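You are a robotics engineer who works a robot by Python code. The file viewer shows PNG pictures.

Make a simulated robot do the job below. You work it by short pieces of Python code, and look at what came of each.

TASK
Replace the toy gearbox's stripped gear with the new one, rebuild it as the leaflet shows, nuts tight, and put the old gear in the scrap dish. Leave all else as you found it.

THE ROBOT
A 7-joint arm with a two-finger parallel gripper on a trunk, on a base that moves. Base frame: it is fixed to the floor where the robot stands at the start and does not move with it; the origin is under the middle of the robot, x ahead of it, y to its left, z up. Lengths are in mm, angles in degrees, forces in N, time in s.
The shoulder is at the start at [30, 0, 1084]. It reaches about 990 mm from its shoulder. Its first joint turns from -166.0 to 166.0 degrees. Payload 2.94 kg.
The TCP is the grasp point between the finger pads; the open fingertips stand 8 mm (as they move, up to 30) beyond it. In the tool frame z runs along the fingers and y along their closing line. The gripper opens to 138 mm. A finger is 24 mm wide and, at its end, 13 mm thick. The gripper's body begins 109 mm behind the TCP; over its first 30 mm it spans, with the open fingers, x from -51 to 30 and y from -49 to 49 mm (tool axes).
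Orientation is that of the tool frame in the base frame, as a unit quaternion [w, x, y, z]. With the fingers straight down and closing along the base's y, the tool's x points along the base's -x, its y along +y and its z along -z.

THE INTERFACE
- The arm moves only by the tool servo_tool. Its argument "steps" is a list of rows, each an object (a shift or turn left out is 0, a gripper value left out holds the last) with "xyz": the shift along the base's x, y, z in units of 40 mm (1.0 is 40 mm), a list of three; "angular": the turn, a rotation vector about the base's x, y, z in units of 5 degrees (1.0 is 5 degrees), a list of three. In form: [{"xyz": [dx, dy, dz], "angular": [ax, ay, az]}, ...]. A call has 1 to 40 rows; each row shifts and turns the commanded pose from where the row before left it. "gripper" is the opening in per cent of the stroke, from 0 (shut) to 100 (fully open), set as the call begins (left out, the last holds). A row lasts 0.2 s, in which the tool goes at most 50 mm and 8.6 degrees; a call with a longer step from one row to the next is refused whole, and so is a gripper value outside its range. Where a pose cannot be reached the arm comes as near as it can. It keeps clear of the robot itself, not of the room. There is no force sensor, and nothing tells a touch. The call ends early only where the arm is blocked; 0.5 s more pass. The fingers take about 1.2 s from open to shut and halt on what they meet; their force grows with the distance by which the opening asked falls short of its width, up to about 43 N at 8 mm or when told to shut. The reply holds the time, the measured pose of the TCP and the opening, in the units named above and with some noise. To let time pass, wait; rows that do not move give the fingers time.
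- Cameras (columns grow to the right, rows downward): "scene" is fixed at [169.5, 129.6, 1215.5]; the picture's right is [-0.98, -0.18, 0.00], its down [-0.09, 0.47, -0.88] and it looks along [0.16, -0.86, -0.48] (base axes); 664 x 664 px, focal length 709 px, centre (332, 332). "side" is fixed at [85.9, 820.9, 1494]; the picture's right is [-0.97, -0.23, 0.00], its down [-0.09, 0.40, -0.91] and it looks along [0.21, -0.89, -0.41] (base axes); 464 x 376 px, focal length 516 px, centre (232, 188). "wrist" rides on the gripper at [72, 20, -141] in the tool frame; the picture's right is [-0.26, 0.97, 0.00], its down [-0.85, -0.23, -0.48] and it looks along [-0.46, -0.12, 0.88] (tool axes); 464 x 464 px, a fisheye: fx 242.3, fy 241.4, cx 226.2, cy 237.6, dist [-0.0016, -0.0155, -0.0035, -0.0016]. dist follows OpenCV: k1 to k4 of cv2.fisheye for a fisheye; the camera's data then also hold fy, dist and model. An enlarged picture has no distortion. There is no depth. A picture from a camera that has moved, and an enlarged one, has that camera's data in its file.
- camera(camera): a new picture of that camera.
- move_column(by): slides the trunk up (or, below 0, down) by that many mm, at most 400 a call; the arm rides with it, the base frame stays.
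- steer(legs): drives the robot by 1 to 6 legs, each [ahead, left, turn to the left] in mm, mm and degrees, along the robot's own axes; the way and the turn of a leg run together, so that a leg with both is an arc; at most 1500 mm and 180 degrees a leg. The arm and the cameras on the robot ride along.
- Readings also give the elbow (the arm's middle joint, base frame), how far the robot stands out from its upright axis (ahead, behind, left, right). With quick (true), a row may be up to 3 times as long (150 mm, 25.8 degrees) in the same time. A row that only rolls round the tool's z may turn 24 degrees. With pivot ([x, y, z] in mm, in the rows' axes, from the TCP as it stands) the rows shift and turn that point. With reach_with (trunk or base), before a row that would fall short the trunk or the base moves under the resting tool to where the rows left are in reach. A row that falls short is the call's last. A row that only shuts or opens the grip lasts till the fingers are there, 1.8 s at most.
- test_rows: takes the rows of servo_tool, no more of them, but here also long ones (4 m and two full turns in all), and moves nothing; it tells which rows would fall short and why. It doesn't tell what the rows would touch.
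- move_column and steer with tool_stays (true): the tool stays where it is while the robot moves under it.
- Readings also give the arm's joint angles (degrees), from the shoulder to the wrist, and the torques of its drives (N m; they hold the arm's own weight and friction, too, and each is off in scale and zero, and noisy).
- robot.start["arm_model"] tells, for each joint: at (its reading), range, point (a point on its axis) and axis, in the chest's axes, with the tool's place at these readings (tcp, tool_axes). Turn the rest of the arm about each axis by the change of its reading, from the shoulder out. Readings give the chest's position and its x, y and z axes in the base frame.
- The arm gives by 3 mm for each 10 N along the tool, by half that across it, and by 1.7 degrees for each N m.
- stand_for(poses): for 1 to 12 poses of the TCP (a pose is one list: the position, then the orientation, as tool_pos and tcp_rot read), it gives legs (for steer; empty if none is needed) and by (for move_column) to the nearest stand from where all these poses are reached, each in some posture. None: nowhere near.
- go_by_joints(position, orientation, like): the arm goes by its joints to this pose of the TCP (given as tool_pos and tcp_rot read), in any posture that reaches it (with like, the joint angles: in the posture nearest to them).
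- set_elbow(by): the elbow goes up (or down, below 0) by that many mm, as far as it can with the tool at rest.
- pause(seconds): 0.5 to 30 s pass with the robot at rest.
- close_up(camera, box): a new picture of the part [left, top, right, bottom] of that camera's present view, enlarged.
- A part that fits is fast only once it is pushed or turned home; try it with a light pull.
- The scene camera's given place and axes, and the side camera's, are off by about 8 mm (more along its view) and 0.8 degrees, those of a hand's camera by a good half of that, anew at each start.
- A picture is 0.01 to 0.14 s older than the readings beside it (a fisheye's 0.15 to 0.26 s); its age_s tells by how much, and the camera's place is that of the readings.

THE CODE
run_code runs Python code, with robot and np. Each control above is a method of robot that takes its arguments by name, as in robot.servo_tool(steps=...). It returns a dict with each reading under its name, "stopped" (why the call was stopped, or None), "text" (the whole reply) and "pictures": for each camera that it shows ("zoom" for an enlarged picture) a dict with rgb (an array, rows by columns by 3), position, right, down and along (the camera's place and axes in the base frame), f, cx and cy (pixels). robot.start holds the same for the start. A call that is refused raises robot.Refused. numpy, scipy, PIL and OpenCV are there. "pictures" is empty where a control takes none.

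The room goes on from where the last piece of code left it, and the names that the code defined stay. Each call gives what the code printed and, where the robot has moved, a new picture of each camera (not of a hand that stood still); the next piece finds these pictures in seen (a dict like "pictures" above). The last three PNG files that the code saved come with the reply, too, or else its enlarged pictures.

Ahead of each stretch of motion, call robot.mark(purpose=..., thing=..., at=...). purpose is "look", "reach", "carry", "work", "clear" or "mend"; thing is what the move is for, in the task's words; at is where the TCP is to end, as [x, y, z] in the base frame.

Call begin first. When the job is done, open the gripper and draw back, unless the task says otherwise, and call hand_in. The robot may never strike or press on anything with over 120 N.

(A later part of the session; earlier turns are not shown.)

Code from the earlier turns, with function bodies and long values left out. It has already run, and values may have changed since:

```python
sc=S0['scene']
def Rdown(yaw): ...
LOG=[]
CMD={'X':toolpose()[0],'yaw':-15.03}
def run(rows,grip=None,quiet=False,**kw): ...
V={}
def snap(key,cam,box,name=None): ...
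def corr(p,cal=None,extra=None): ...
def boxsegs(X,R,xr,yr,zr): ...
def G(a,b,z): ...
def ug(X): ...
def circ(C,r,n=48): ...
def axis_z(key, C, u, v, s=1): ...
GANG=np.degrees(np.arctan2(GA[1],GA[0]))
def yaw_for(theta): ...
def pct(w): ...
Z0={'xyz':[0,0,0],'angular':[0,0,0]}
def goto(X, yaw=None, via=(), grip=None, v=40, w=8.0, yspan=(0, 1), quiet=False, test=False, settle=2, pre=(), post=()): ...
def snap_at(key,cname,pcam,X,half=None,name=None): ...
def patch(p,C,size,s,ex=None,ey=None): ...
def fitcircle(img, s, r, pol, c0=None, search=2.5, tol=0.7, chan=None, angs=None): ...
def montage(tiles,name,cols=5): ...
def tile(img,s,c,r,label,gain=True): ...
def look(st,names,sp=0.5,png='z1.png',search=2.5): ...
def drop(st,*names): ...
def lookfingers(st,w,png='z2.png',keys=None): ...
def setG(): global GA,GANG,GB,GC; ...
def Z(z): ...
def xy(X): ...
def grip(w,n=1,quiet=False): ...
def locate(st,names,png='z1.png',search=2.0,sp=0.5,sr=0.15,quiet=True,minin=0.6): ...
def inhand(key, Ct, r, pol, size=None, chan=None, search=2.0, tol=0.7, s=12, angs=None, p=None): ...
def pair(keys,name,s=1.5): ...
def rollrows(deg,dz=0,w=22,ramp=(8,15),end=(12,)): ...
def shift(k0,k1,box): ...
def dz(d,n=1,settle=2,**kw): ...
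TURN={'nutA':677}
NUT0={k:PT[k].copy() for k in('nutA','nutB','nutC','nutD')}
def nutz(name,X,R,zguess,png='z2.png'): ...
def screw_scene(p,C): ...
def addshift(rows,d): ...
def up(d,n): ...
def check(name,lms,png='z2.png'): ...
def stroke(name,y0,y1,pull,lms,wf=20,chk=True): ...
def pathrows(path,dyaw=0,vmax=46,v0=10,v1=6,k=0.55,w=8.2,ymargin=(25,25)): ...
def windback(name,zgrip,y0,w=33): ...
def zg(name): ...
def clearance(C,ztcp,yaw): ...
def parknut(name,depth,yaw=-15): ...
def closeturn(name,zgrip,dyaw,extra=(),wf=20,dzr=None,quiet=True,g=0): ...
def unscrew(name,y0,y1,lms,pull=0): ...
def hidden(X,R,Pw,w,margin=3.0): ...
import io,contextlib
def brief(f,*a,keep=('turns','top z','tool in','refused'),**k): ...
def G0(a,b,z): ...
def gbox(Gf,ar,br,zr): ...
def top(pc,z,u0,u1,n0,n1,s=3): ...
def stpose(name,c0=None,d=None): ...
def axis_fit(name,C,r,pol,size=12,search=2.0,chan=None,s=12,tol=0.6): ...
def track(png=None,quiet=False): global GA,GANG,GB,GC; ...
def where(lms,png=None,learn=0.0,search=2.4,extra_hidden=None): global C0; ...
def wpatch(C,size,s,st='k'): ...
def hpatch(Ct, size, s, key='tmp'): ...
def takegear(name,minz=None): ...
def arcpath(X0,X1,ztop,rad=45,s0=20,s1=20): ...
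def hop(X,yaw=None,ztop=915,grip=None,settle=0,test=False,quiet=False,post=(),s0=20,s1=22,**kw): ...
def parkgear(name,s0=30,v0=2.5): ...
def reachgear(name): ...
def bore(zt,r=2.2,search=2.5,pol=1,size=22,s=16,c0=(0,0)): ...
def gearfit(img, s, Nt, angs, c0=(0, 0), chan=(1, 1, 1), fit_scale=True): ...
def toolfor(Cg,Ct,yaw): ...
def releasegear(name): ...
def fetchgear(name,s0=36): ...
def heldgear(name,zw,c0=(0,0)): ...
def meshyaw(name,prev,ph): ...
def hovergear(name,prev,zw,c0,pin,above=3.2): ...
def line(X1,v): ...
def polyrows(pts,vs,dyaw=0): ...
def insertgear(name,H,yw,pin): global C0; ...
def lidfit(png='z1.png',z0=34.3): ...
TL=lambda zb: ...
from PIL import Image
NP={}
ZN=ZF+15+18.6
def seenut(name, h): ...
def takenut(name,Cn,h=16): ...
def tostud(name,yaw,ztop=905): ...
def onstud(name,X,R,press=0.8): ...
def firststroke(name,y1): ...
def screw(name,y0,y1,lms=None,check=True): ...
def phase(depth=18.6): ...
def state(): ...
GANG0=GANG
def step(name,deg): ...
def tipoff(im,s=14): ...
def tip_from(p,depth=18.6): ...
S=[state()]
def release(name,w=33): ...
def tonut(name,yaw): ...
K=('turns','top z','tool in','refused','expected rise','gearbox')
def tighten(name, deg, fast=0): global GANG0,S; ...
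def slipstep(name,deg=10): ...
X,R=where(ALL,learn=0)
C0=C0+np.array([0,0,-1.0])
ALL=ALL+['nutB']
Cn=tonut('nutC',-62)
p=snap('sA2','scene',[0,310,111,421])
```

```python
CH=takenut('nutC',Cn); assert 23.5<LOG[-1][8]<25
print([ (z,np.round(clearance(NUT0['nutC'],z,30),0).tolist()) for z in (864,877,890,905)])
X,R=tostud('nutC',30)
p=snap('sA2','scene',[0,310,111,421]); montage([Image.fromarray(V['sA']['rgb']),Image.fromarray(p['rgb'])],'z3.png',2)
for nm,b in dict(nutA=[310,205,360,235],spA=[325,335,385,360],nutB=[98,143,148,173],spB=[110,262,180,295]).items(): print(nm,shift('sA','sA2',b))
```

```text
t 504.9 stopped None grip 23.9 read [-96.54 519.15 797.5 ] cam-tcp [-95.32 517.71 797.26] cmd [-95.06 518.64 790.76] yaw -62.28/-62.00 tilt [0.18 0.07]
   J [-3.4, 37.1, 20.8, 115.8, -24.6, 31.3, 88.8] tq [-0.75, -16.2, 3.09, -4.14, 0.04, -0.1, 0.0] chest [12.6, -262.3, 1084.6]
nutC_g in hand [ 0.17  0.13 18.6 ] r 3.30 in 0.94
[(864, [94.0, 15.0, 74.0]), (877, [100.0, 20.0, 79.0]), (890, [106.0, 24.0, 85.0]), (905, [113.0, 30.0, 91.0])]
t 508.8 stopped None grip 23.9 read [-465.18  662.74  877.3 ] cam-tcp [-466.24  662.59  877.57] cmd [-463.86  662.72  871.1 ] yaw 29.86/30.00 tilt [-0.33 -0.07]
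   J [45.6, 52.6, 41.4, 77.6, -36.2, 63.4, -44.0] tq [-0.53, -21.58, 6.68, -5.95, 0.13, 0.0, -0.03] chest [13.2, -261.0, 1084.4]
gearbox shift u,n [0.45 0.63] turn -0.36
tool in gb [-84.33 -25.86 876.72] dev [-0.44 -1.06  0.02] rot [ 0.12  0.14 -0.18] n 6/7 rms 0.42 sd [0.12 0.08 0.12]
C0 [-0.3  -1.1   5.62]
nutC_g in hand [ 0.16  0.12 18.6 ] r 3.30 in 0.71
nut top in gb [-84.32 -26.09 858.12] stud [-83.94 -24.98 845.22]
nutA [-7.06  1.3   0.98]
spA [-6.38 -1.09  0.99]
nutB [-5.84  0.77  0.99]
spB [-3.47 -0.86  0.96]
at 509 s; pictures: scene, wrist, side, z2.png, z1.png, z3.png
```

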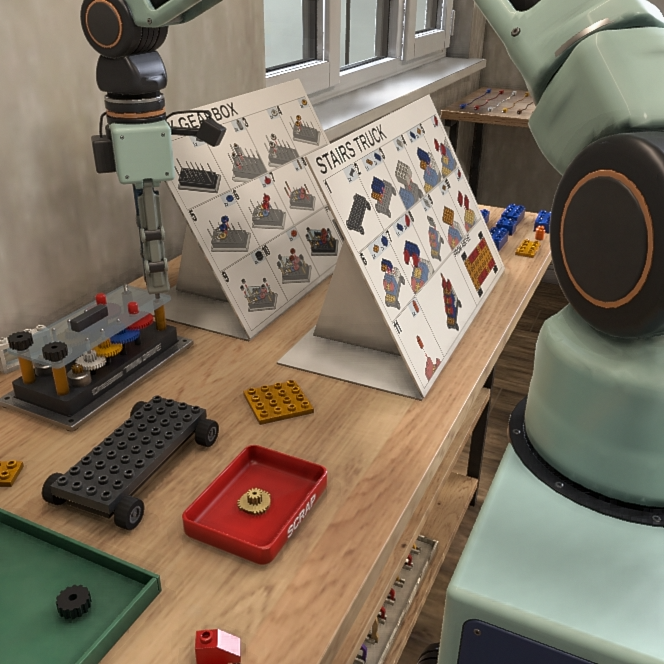

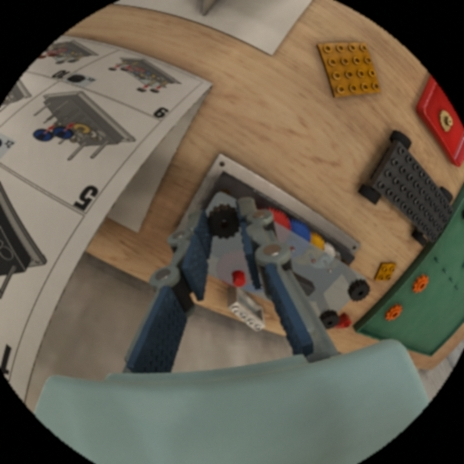

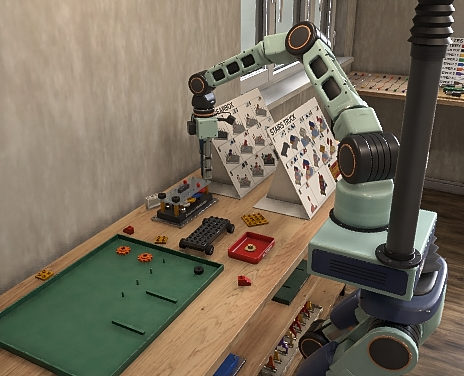

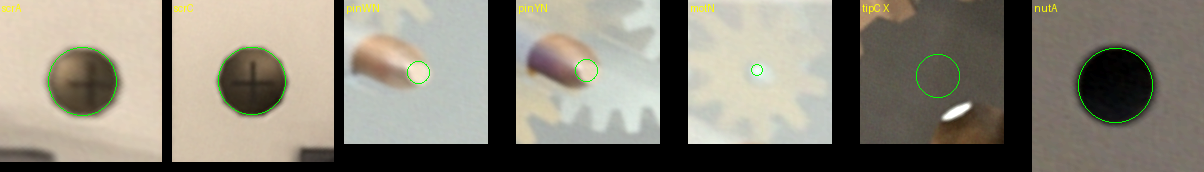

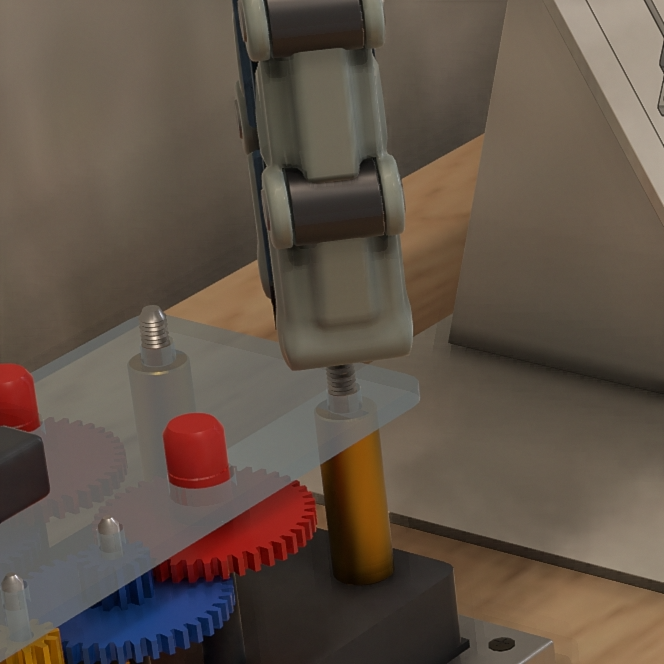

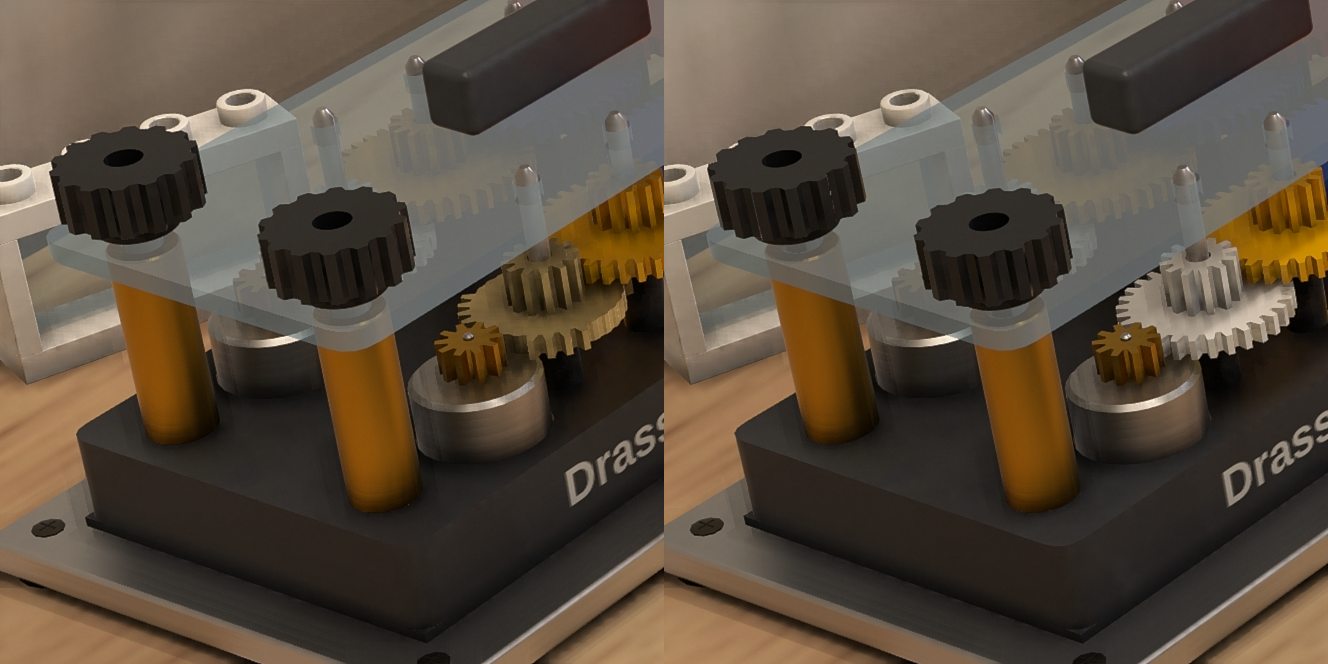

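```python
ALL=[n for n in ALL if n!='tipC']
CH=np.array([-0.1,0.08,19.2])
X,R=onstud('nutC',X,R)
z=nutz('nutC',X,R,X[2]-CH[2]); track()
snap_at('g','scene',corr(sc),NUT0['nutC'],name='z1.png');
```

```text
t 510.5 stopped None grip 23.9 read [-466.25  662.61  868.  ] cam-tcp [-466.63  662.14  868.63] cmd [-463.65  663.63  862.  ] yaw 29.78/30.00 tilt [-0.4  -0.25]
   J [46.0, 54.0, 42.4, 77.7, -38.2, 63.1, -42.8] tq [-1.32, -20.88, 7.7, -5.29, 0.35, -0.83, 0.02] chest [13.5, -262.3, 1085.2]
tool in gb [-84.23 -25.33 868.63] dev [-0.21 -0.59  1.01] rot [ 0.13 -0.02 -0.22] n 5/6 rms 0.38 sd [0.11 0.08 0.11]
nut top in gb [-84.11 -25.36 849.43]
nutC_h in hand [-0.    0.11 19.2 ] r 3.32 in 0.76
  nutC top z 848.34 rise 3.11 side miss 0.04  depth in hand 20.29
gearbox shift u,n [0.51 0.56] turn -0.42
at 511 s; pictures: scene, wrist, side, z2.png, z1.png
```

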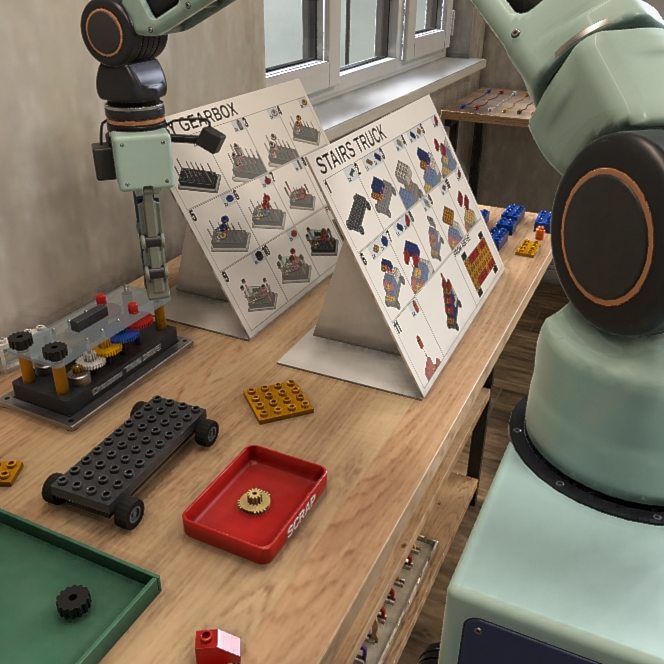

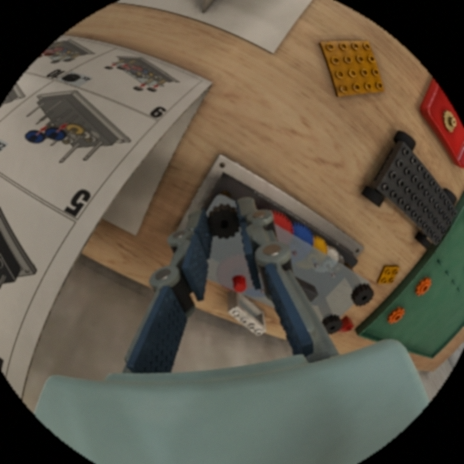

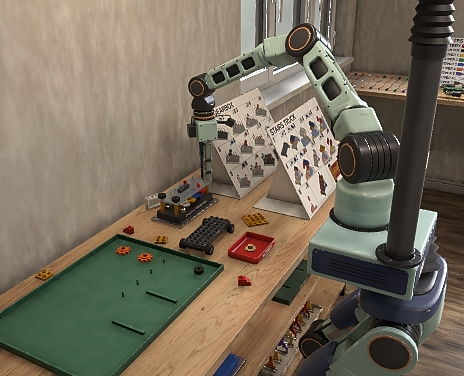

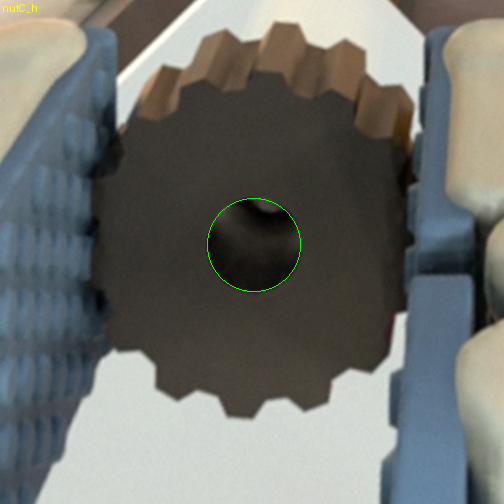

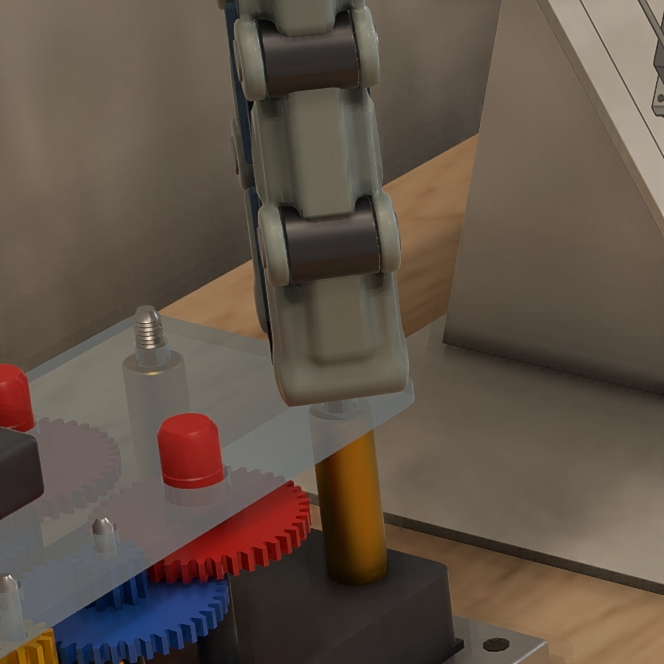

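```python
CH=np.array([-0.15,0.08,19.5])
brief(firststroke,'nutC',-201,keep=K)
brief(screw,'nutC',97,-201,keep=K)
track(); snap_at('g','scene',corr(sc),NUT0['nutC'],name='z1.png')
snap('leafk','scene',[215,250,326,361]); print('leaflet',shift('leafref','leafk',[200,200,460,460]))
```

```text
gearbox shift u,n [0.53 0.56] turn -0.41
tool in gb [-82.88 -24.28 867.45] dev [1.08 0.72 0.27] rot [ 0.16 -0.1  -0.26] n 4/8 rms 0.30 sd [0.08 0.05 0.12]
  nutC top z 849.16 rise 3.93 side miss 0.14  depth in hand 18.29
expected rise 3.36
nutC turns left 2.53
gearbox shift u,n [0.52 0.52] turn -0.43
leaflet [0.01 0.   1.  ]
at 523 s; pictures: scene, wrist, side, z1.png
```

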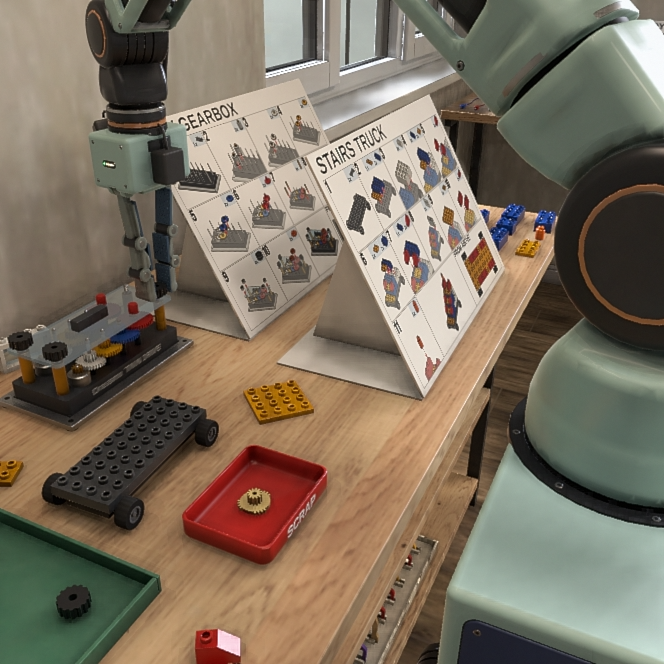

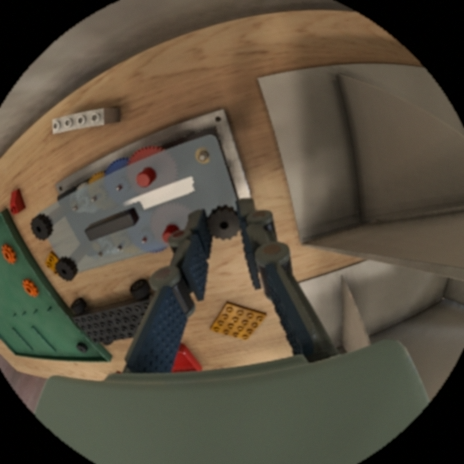

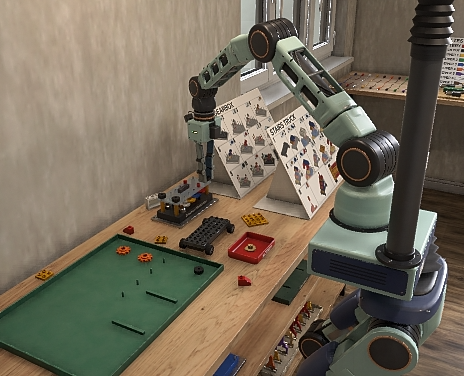

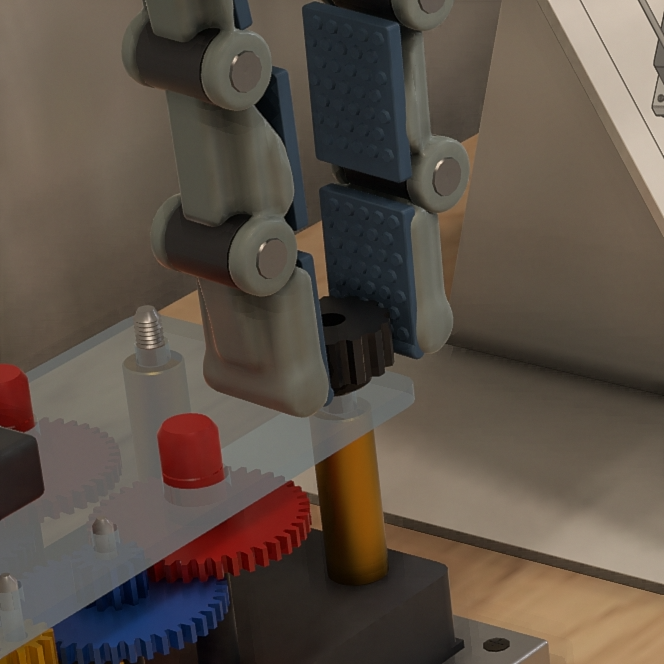

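```python
ims=[]
ph,amp,im=phase(); print(tipoff(im)[0]); ims.append(im)
for i in range(2):
    brief(screw,'nutC',97,None,keep=K); ph,amp,im=phase(); print('tip',tipoff(im)[0],'-> rise %.2f'%((tipoff(im)[0][0]-2.53)/0.45)); ims.append(im)
    closeturn('nutC',zg('nutC'),-201-CMD['yaw'],dzr=-298/360-0.1)
print(TURN['nutC']); track(); montage(ims,'z2.png',3)
```

```text
[0.29 0.65]
gearbox shift u,n [0.53 0.53] turn -0.43
tool in gb [-83.94 -24.31 865.68] dev [ 0.01  0.68 -0.67] rot [ 0.23 -0.03 -0.22] n 4/8 rms 0.25 sd [0.08 0.05 0.12]
  nutC top z 848.43 rise 3.21 side miss 0.12  depth in hand 17.25
expected rise 2.53
tip [0.37 0.76] -> rise -4.80
gearbox shift u,n [0.51 0.49] turn -0.45
tool in gb [-84.22 -26.1  864.72] dev [-0.3  -1.19 -0.8 ] rot [ 0.12  0.01 -0.39] n 5/8 rms 0.37 sd [0.07 0.07 0.09]
  nutC top z 846.83 rise 1.61 side miss 0.30  depth in hand 17.89
expected rise 1.70
tip [3.32 0.87] -> rise 1.76
315.0
gearbox shift u,n [0.51 0.49] turn -0.46
at 539 s; pictures: scene, wrist, side, z2.png
```

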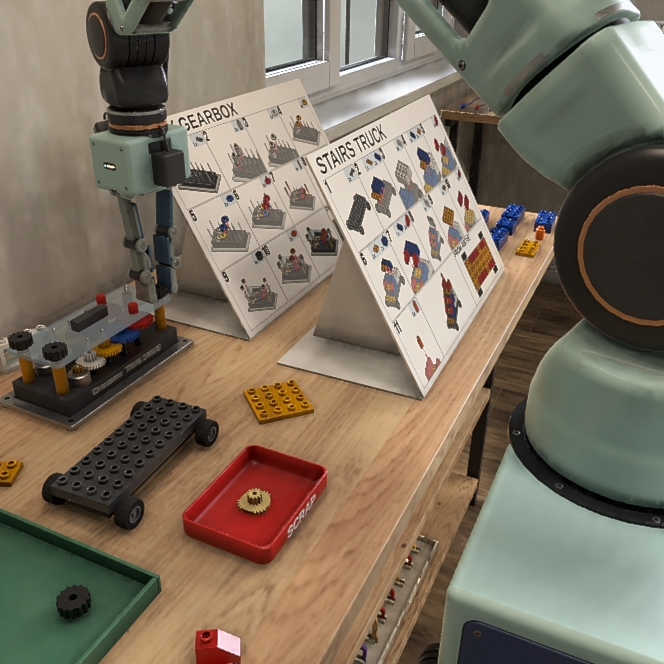

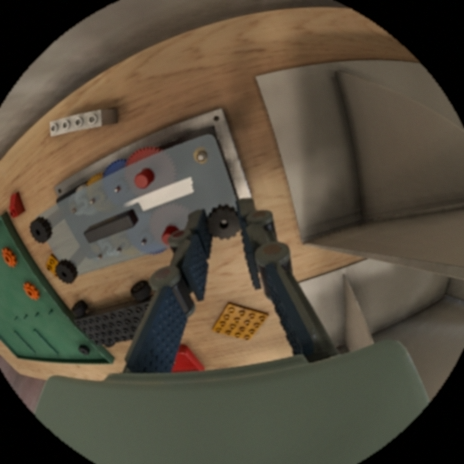

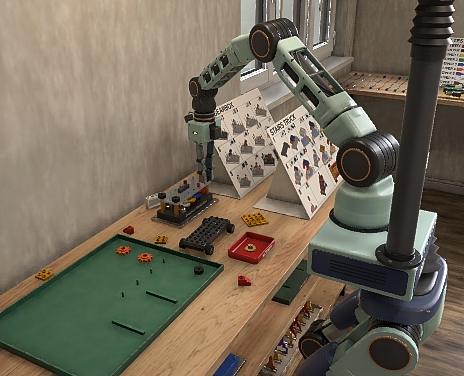

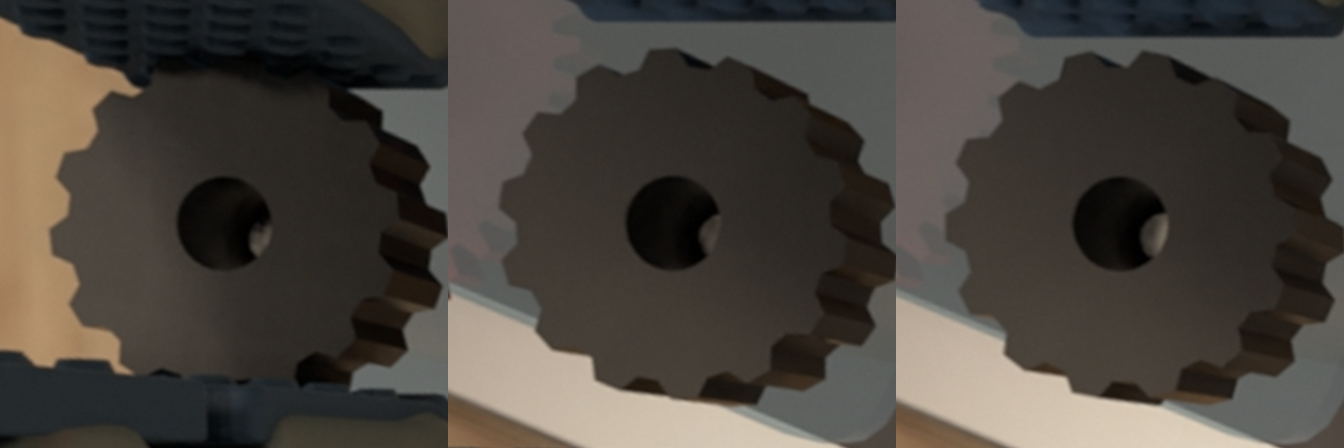

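```python
def tiprise():
    ph,amp,im=phase(); f=tipoff(im)[0]; print('tip',f,'-> rise %.2f'%((f[0]-2.53)/0.45)); return im
brief(screw,'nutC',97,None,keep=K); tiprise()
closeturn('nutC',zg('nutC'),-201-CMD['yaw'],dzr=-298/360-0.1)
brief(screw,'nutC',97,None,keep=K); tiprise()
tighten('nutC',250,fast=60)
slipstep('nutC',18)
montage([s[4] for s in S[-4:]],'z2.png')
```

```text
gearbox shift u,n [0.51 0.48] turn -0.45
tool in gb [-82.86 -24.31 863.76] dev [ 1.08  0.67 -0.94] rot [ 0.41 -0.05 -0.28] n 5/8 rms 0.36 sd [0.06 0.05 0.08]
  nutC top z 846.78 rise 1.56 side miss 0.24  depth in hand 16.97
expected rise 0.88
tip [3.01 0.89] -> rise 1.06
gearbox shift u,n [0.48 0.45] turn -0.48
tool in gb [-84.09 -25.09 864.23] dev [-0.17 -0.17  0.36] rot [ 0.22  0.04 -0.55] n 5/8 rms 0.51 sd [0.06 0.05 0.09]
  nutC top z 845.89 rise 0.67 side miss 0.17  depth in hand 18.34
expected rise 0.05
tip [2.77 0.69] -> rise 0.54
yaw -153 lag -0.25 tq7 0.06 grip 23.9 phase -10.83 (amp 1) box -0.03
TURN -233.0 tip [0.84 0.35]
yaw -171 lag -0.51 tq7 0.07 grip 24.3 phase -9.50 (amp 27) box -0.04
   slip -1.3 of 18 tip [2.45 0.76]
at 559 s; pictures: scene, wrist, side, z2.png
```

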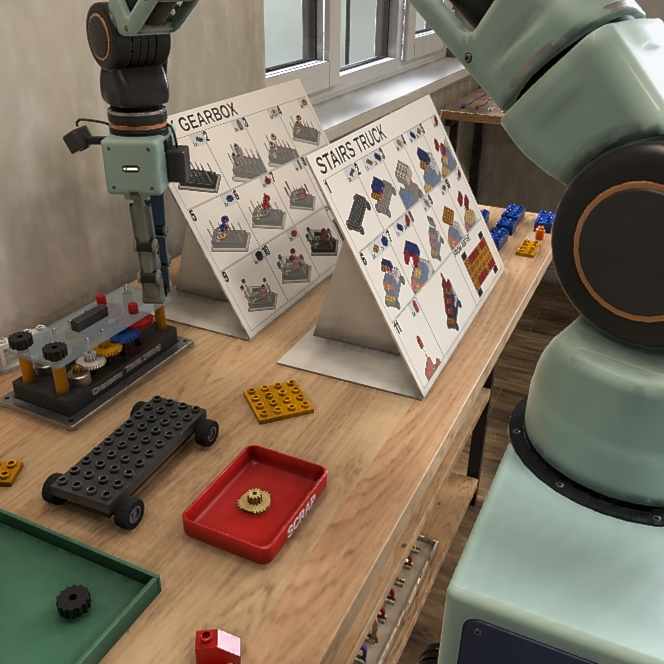

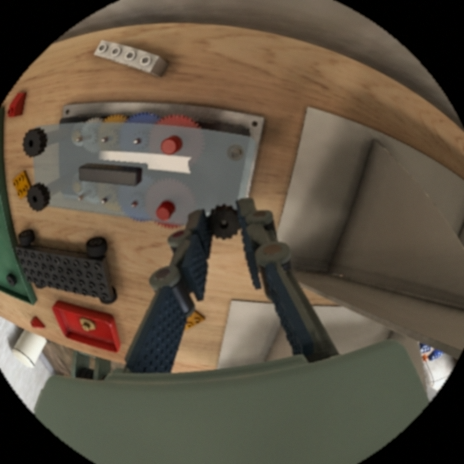

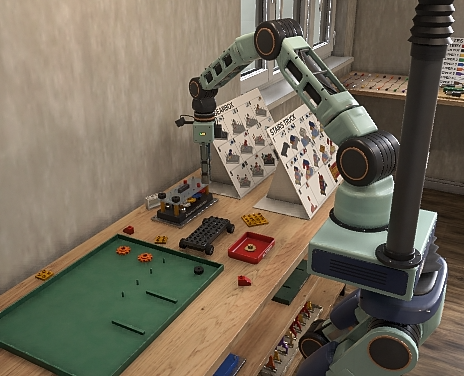

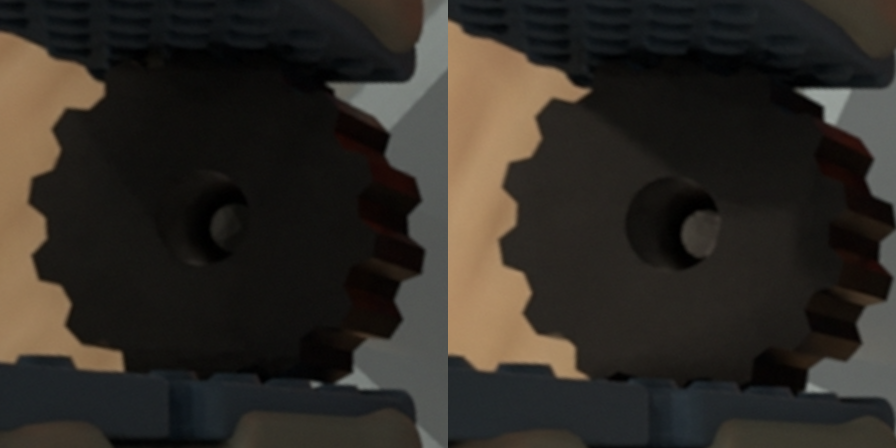

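```python
slipstep('nutC',18)
montage([s[4] for s in S[-4:]],'z2.png')
p=snap('sB2','scene',[80,260,191,371]); montage([Image.fromarray(V['sB']['rgb']),Image.fromarray(p['rgb'])],'z3.png',2)
```

```text
yaw -189 lag -0.26 tq7 0.18 grip 24.3 phase -1.33 (amp 21) box -0.03
   slip 17.5 of 18 tip [2.54 0.65]
at 560 s; pictures: scene, wrist, side, z2.png, z3.png
```

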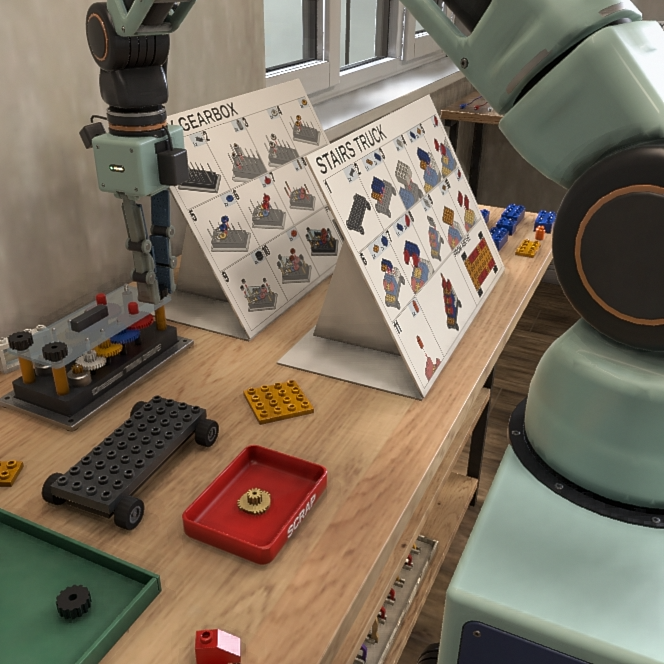

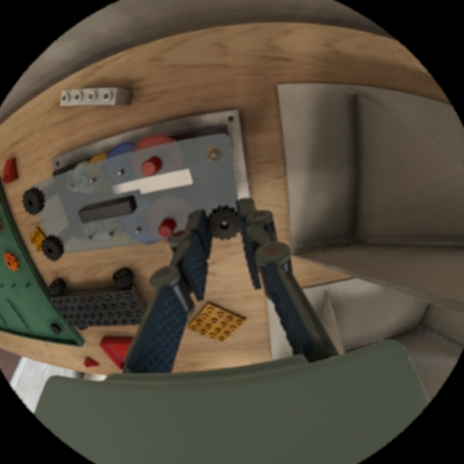

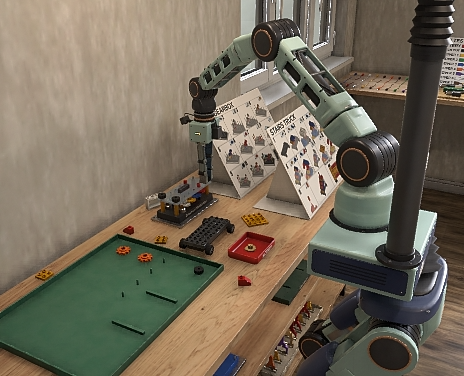

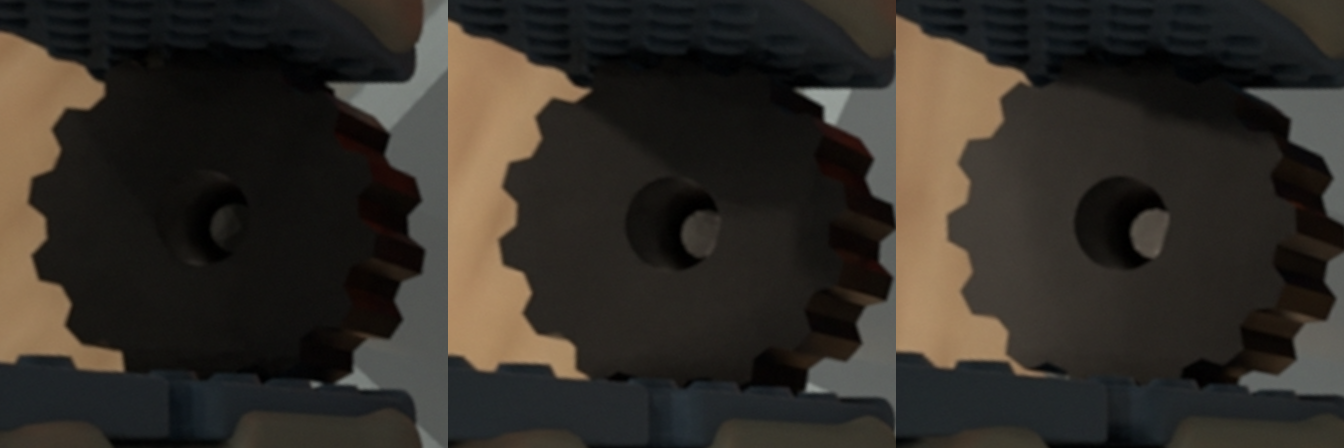

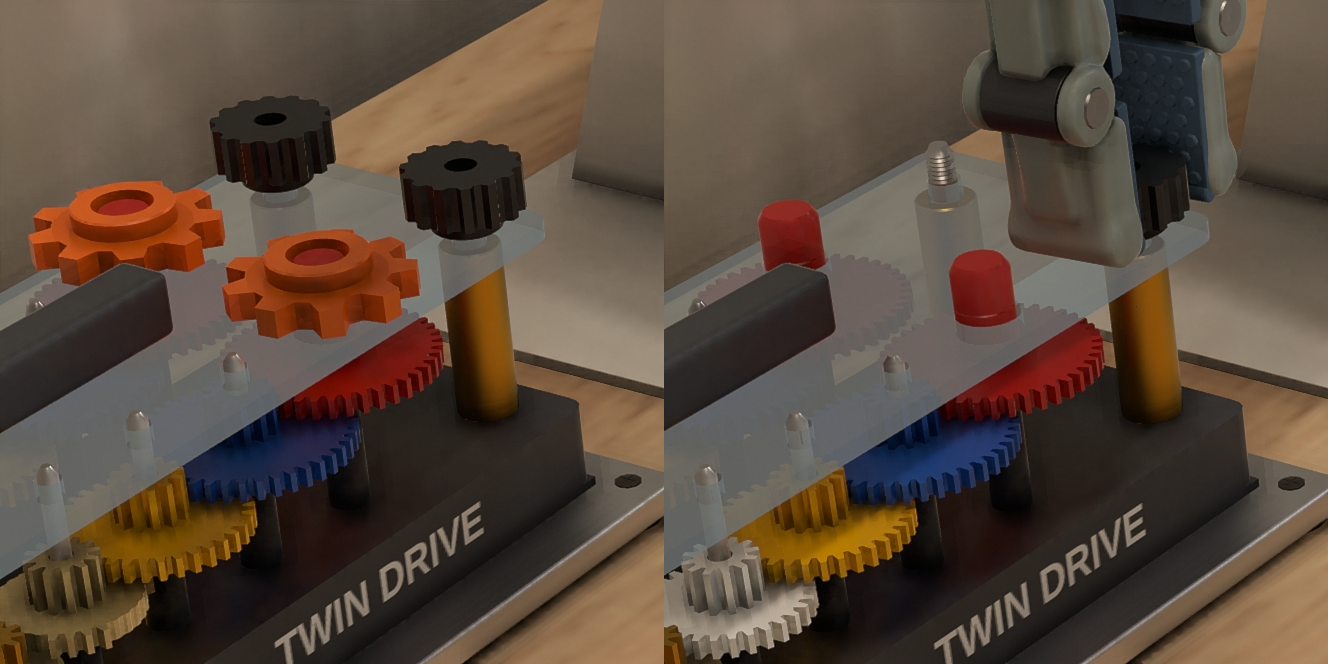

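```python
def pathclear(X,yaw,ztop=905,s0=20,s1=22,X0=None,y0=None):
    X0=CMD['X']+C0 if X0 is None else X0; y0=CMD['yaw'] if y0 is None else y0
    rows=pathrows(arcpath(X0,X,ztop,s0=s0,s1=s1),yaw-y0); Ps=X0+40*np.cumsum([r['xyz'] for r in rows],0); ys=y0+5*np.cumsum([r['angular'][2] for r in rows])
    c=np.array([clearance(p,p[2],y) for p,y in zip(Ps,ys)]); print(len(rows),'rows, min clearances',c.min(0),'at rows',c.argmin(0))
pathclear(xy(NP['nutD'])+Z(ZN+16),-75)
X,R=where(ALL,learn=0.7); ALL=ALL+['nutC']
release('nutC'); Cn=tonut('nutD',-75)
p=snap('sB2','scene',[80,260,191,371]); montage([Image.fromarray(V['sB']['rgb']),Image.fromarray(p['rgb'])],'z3.png',2)
for nm,b in dict(nutC=[438,152,484,178],spC=[450,385,525,430],scr=[605,468,640,495]).items(): print(nm,shift('sB','sB2',b))
```

```text
19 rows, min clearances [34.12 18.   43.86] at rows [0 0 0]
tool in gb [-84.   -24.43 862.74] dev [-0.08  0.46 -0.24] rot [0.13 0.32 0.08] n 11/14 rms 0.43 sd [0.04 0.04 0.08]
t 564.8 stopped None grip 32.8 read [-97.75 465.42 812.6 ] cam-tcp [-97.39 462.9  814.09] cmd [-97.39 464.98 808.7 ] yaw -75.49/-75.00 tilt [-0.18 -0.14]
   J [-6.2, 29.8, 19.6, 125.4, -21.3, 28.1, 102.8] tq [-0.62, -15.03, 2.31, -3.43, 0.07, -0.17, -0.04] chest [13.5, -261.6, 1083.8]
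nutD_p in hand [ 1.16  0.95 34.6 ] r 3.25 in 1.00
expected [-0.   0.  34.6]
nutC [-0.59  2.62  0.97]
spC [0.02 1.56 0.96]
scr [-0.61  2.22  0.98]
at 565 s; pictures: scene, wrist, side, z2.png, z3.png
```

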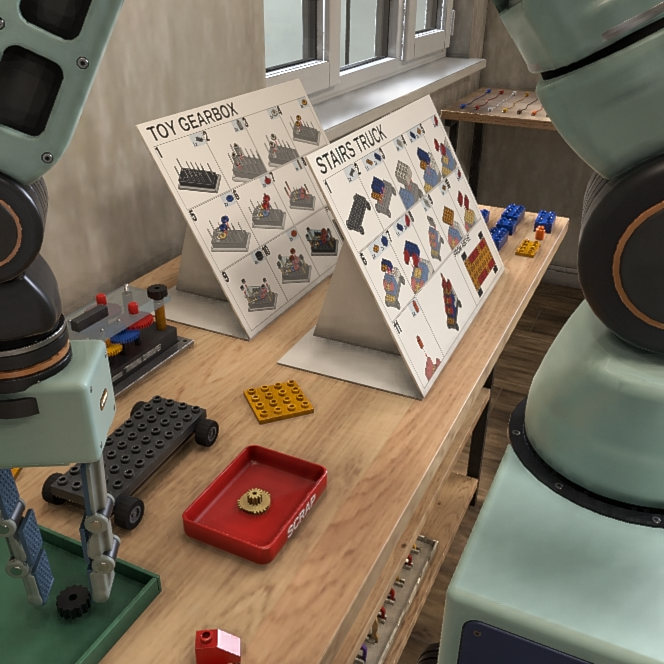

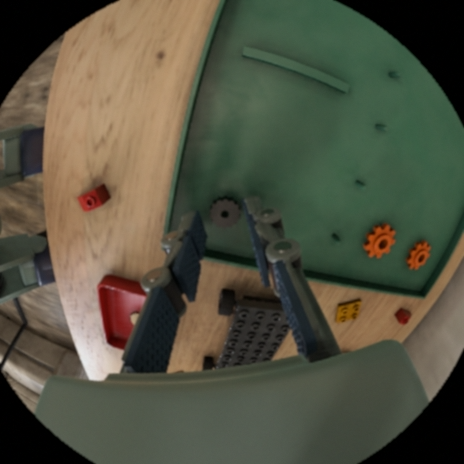

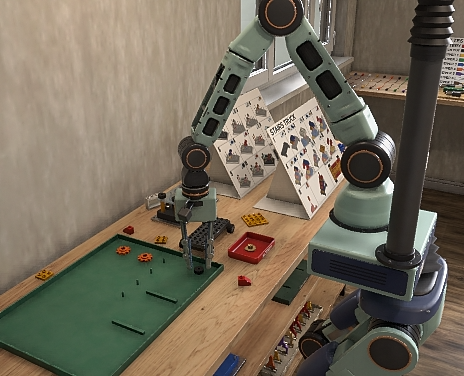

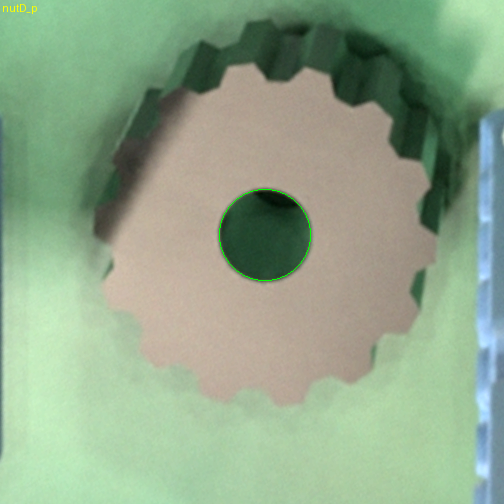

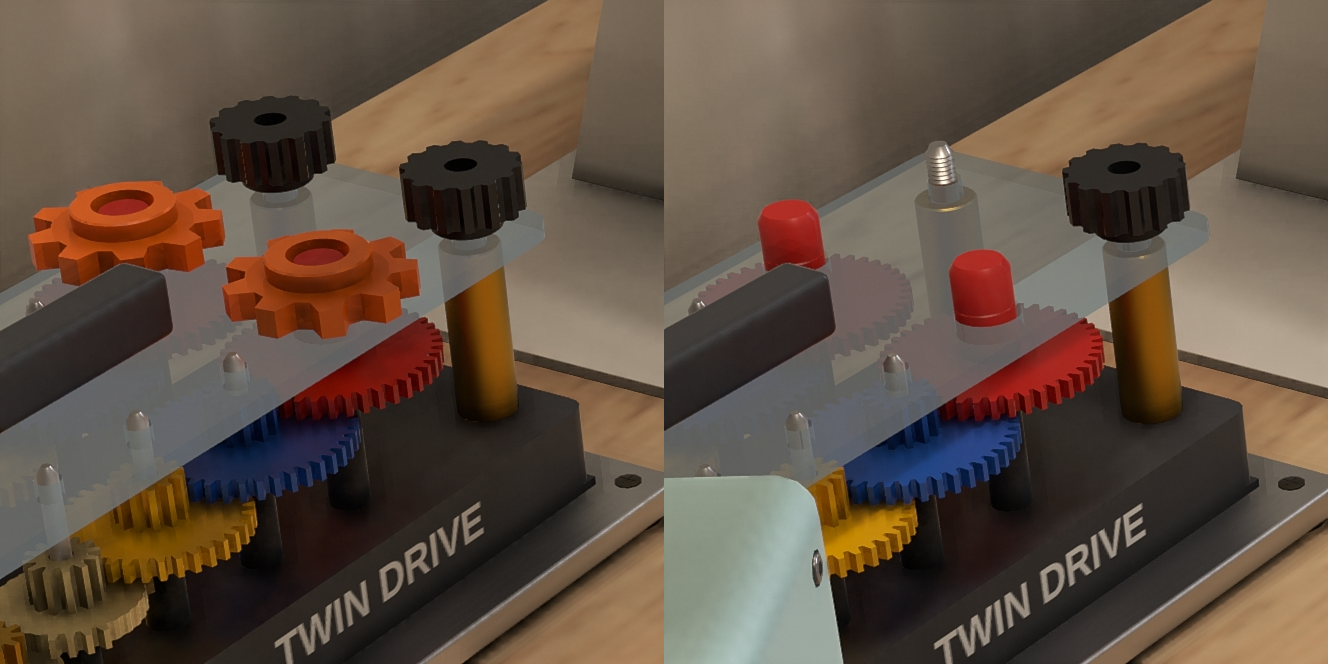

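```python
CH=takenut('nutD',Cn+[-0.3,0,0],h=16.7); assert 23.5<LOG[-1][8]<25
for y in (30,15,0): pathclear(toolfor(xy(NUT0['nutD'])+Z(858.1),CH,y),y,s1=12)
for y in range(-200,50,20): print(y,np.round(clearance(NUT0['nutD'],864,y)),end=' ')
```

```text
t 567.0 stopped None grip 24.4 read [-95.63 465.99 797.5 ] cam-tcp [-96.39 464.81 796.94] cmd [-96.17 465.37 792.  ] yaw -75.46/-75.00 tilt [ 0.21 -0.03]
   J [-6.7, 32.2, 19.1, 125.7, -24.6, 25.3, 105.9] tq [-0.45, -14.85, 2.84, -3.08, 0.16, -0.05, -0.08] chest [13.5, -261.6, 1084.0]
nutD_g in hand [ 0.3   0.21 18.6 ] r 3.28 in 1.00
18 rows, min clearances [57.16  9.2  44.98] at rows [17 16 17]
16 rows, min clearances [71.4   5.24 54.95] at rows [15 14 15]
16 rows, min clearances [85.1   7.76 62.56] at rows [15 15 15]
-200 [58. 13. 40.] -180 [78.  8. 54.] -160 [95.  5. 67.] -140 [109.  10.  79.] -120 [119.   8.  88.] -100 [126.  10.  93.] -80 [127.   8.  90.] -60 [122.   7.  86.] -40 [112.   6.  79.] -20 [98. 13. 70.] 0 [80.  8. 60.] 20 [61.  5. 48.] 40 [42. 17. 32.]
at 567 s; pictures: scene, wrist, side, z2.png
```

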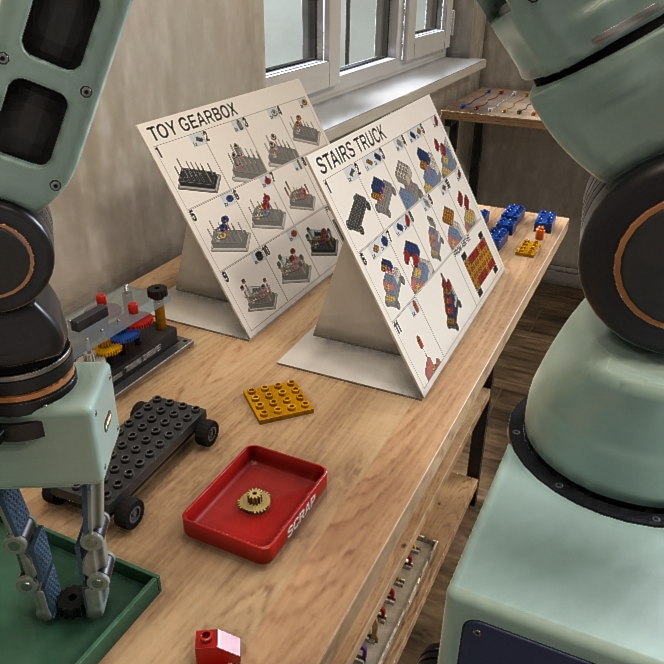

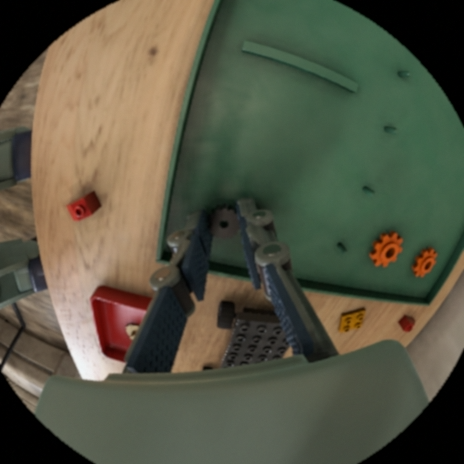

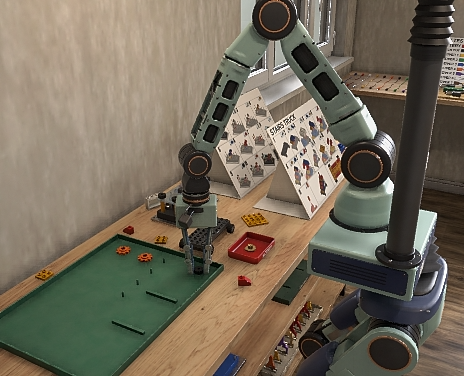

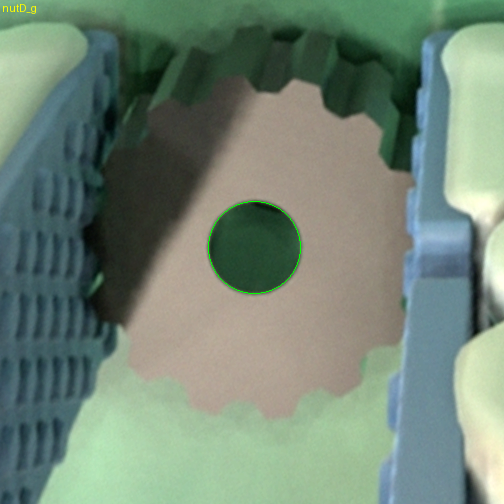

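```python
CH=np.array([0.05,0.1,19.2])
def pathlist(rows):
    X0=CMD['X']+C0; Ps=X0+40*np.cumsum([r['xyz'] for r in rows],0); ys=CMD['yaw']+5*np.cumsum([r['angular'][2] for r in rows])
    for p,y in list(zip(Ps,ys))[-9:]: print(np.round(ug(p)),round(y),np.round(clearance(p,p[2],y)))
Xt=toolfor(xy(NUT0['nutD'])+Z(858.1),CH,38)
pathlist(pathrows(arcpath(CMD['X']+C0,Xt,900,s0=20,s1=8),38-CMD['yaw']))
```

```text
[ 72. -83. 900.] -5 [275. 187. 253.]
[ 45. -64. 900.] 3 [236. 159. 219.]
[ 19. -46. 900.] 11 [196. 127. 184.]
[ -8. -28. 900.] 18 [158.  93. 149.]
[-34.  -9. 900.] 26 [120.  60. 112.]
[-61.   9. 900.] 34 [85. 31. 77.]
[-79.  22. 896.] 38 [63. 18. 52.]
[-84.  25. 885.] 38 [54. 15. 42.]
[-84.  25. 877.] 38 [50. 15. 39.]
at 567 s; pictures: none, as the robot has not moved
```

```python
ALL=[n for n in ALL if n!='tipD']
X,R=tostud('nutD',38,ztop=902)
snap('leafk','scene',[215,250,326,361]); print('leaflet',shift('leafref','leafk',[200,200,460,460]))
```

```text
t 571.5 stopped None grip 24.4 read [-466.47  712.17  878.1 ] cam-tcp [-469.38  712.15  878.16] cmd [-466.    711.97  873.64] yaw 37.37/38.00 tilt [0.05 0.  ]
   J [40.0, 59.8, 42.0, 62.5, -37.9, 70.2, -53.5] tq [-0.72, -23.86, 6.31, -6.01, 0.06, -0.1, -0.01] chest [13.1, -262.2, 1083.5]
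gearbox shift u,n [0.44 0.4 ] turn -0.51
tool in gb [-84.97  24.95 877.75] dev [-1.   -0.14  0.45] rot [-0.07  0.24 -0.51] n 9/11 rms 0.48 sd [0.05 0.04 0.08]
C0 [ 0.81 -0.55  4.02]
nutD_g in hand [ 0.    0.12 19.2 ] r 3.32 in 0.76
nut top in gb [-84.81  24.87 858.55] stud [-83.95  24.98 845.21]
leaflet [0.01 0.01 1.  ]
at 572 s; pictures: scene, wrist, side, z2.png, z1.png
```

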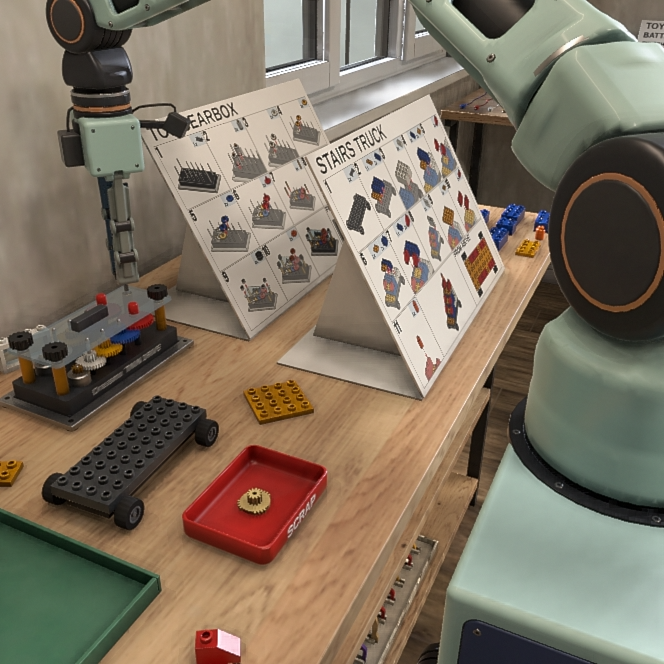

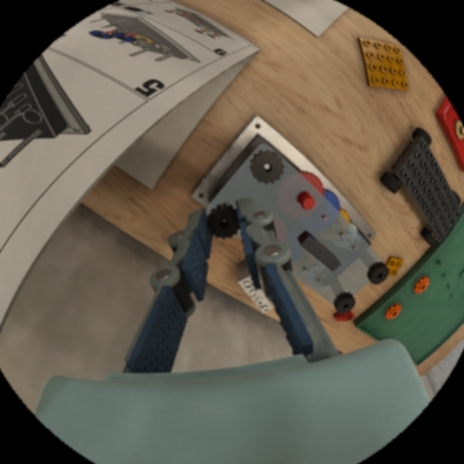

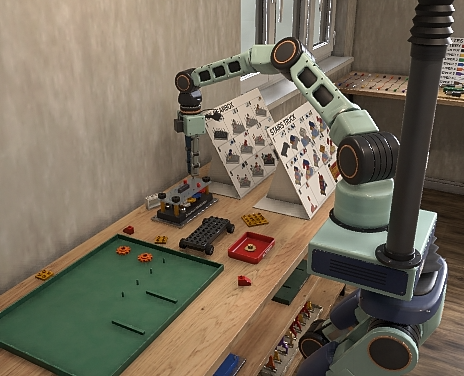

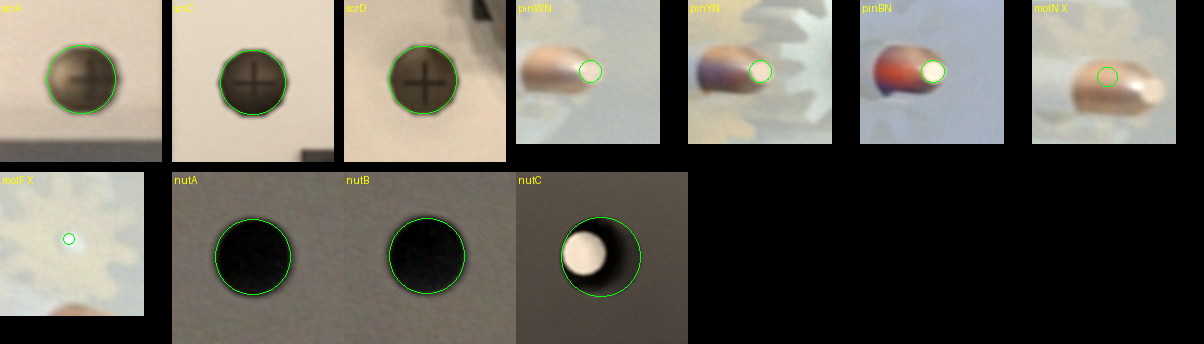

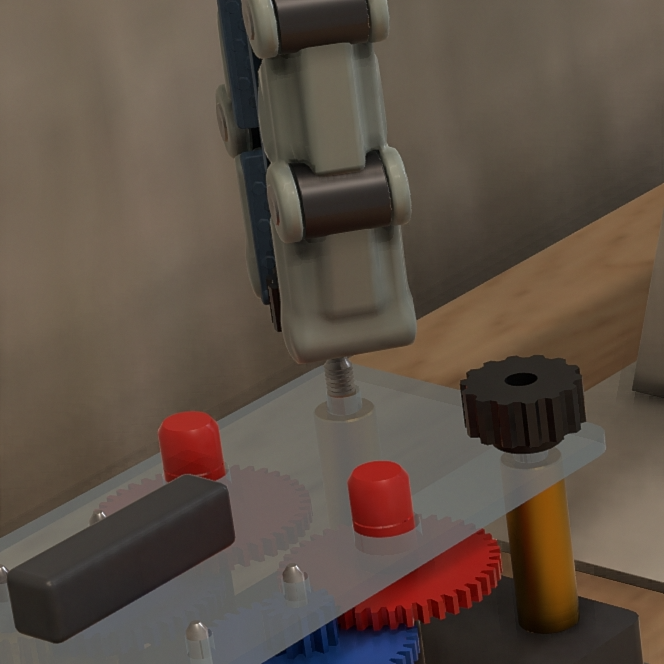

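```python
CH=np.array([0.0,0.1,19.2])
X,R=onstud('nutD',X,R)
z=nutz('nutD',X,R,X[2]-CH[2]); track()
snap_at('g','scene',corr(sc),NUT0['nutD'],name='z1.png');
```

```text
t 573.2 stopped None grip 24.4 read [-466.55  713.02  868.7 ] cam-tcp [-467.59  711.96  869.13] cmd [-465.12  712.07  863.5 ] yaw 37.33/38.00 tilt [ 0.03 -0.03]
   J [39.9, 60.4, 41.6, 62.9, -38.1, 69.1, -53.2] tq [-0.3, -21.97, 5.89, -4.97, 0.08, -0.15, 0.0] chest [12.9, -262.1, 1083.5]
tool in gb [-84.1   24.8  868.61] dev [-0.21 -0.27  1.1 ] rot [-0.07  0.2  -0.51] n 7/10 rms 0.45 sd [0.04 0.04 0.08]
nut top in gb [-83.98  24.74 849.41]
nutD_h in hand [ 0.02  0.11 19.2 ] r 3.32 in 0.85
  nutD top z 848.93 rise 3.73 side miss 0.13  depth in hand 19.68
gearbox shift u,n [0.45 0.36] turn -0.53
at 573 s; pictures: scene, wrist, side, z2.png, z1.png
```

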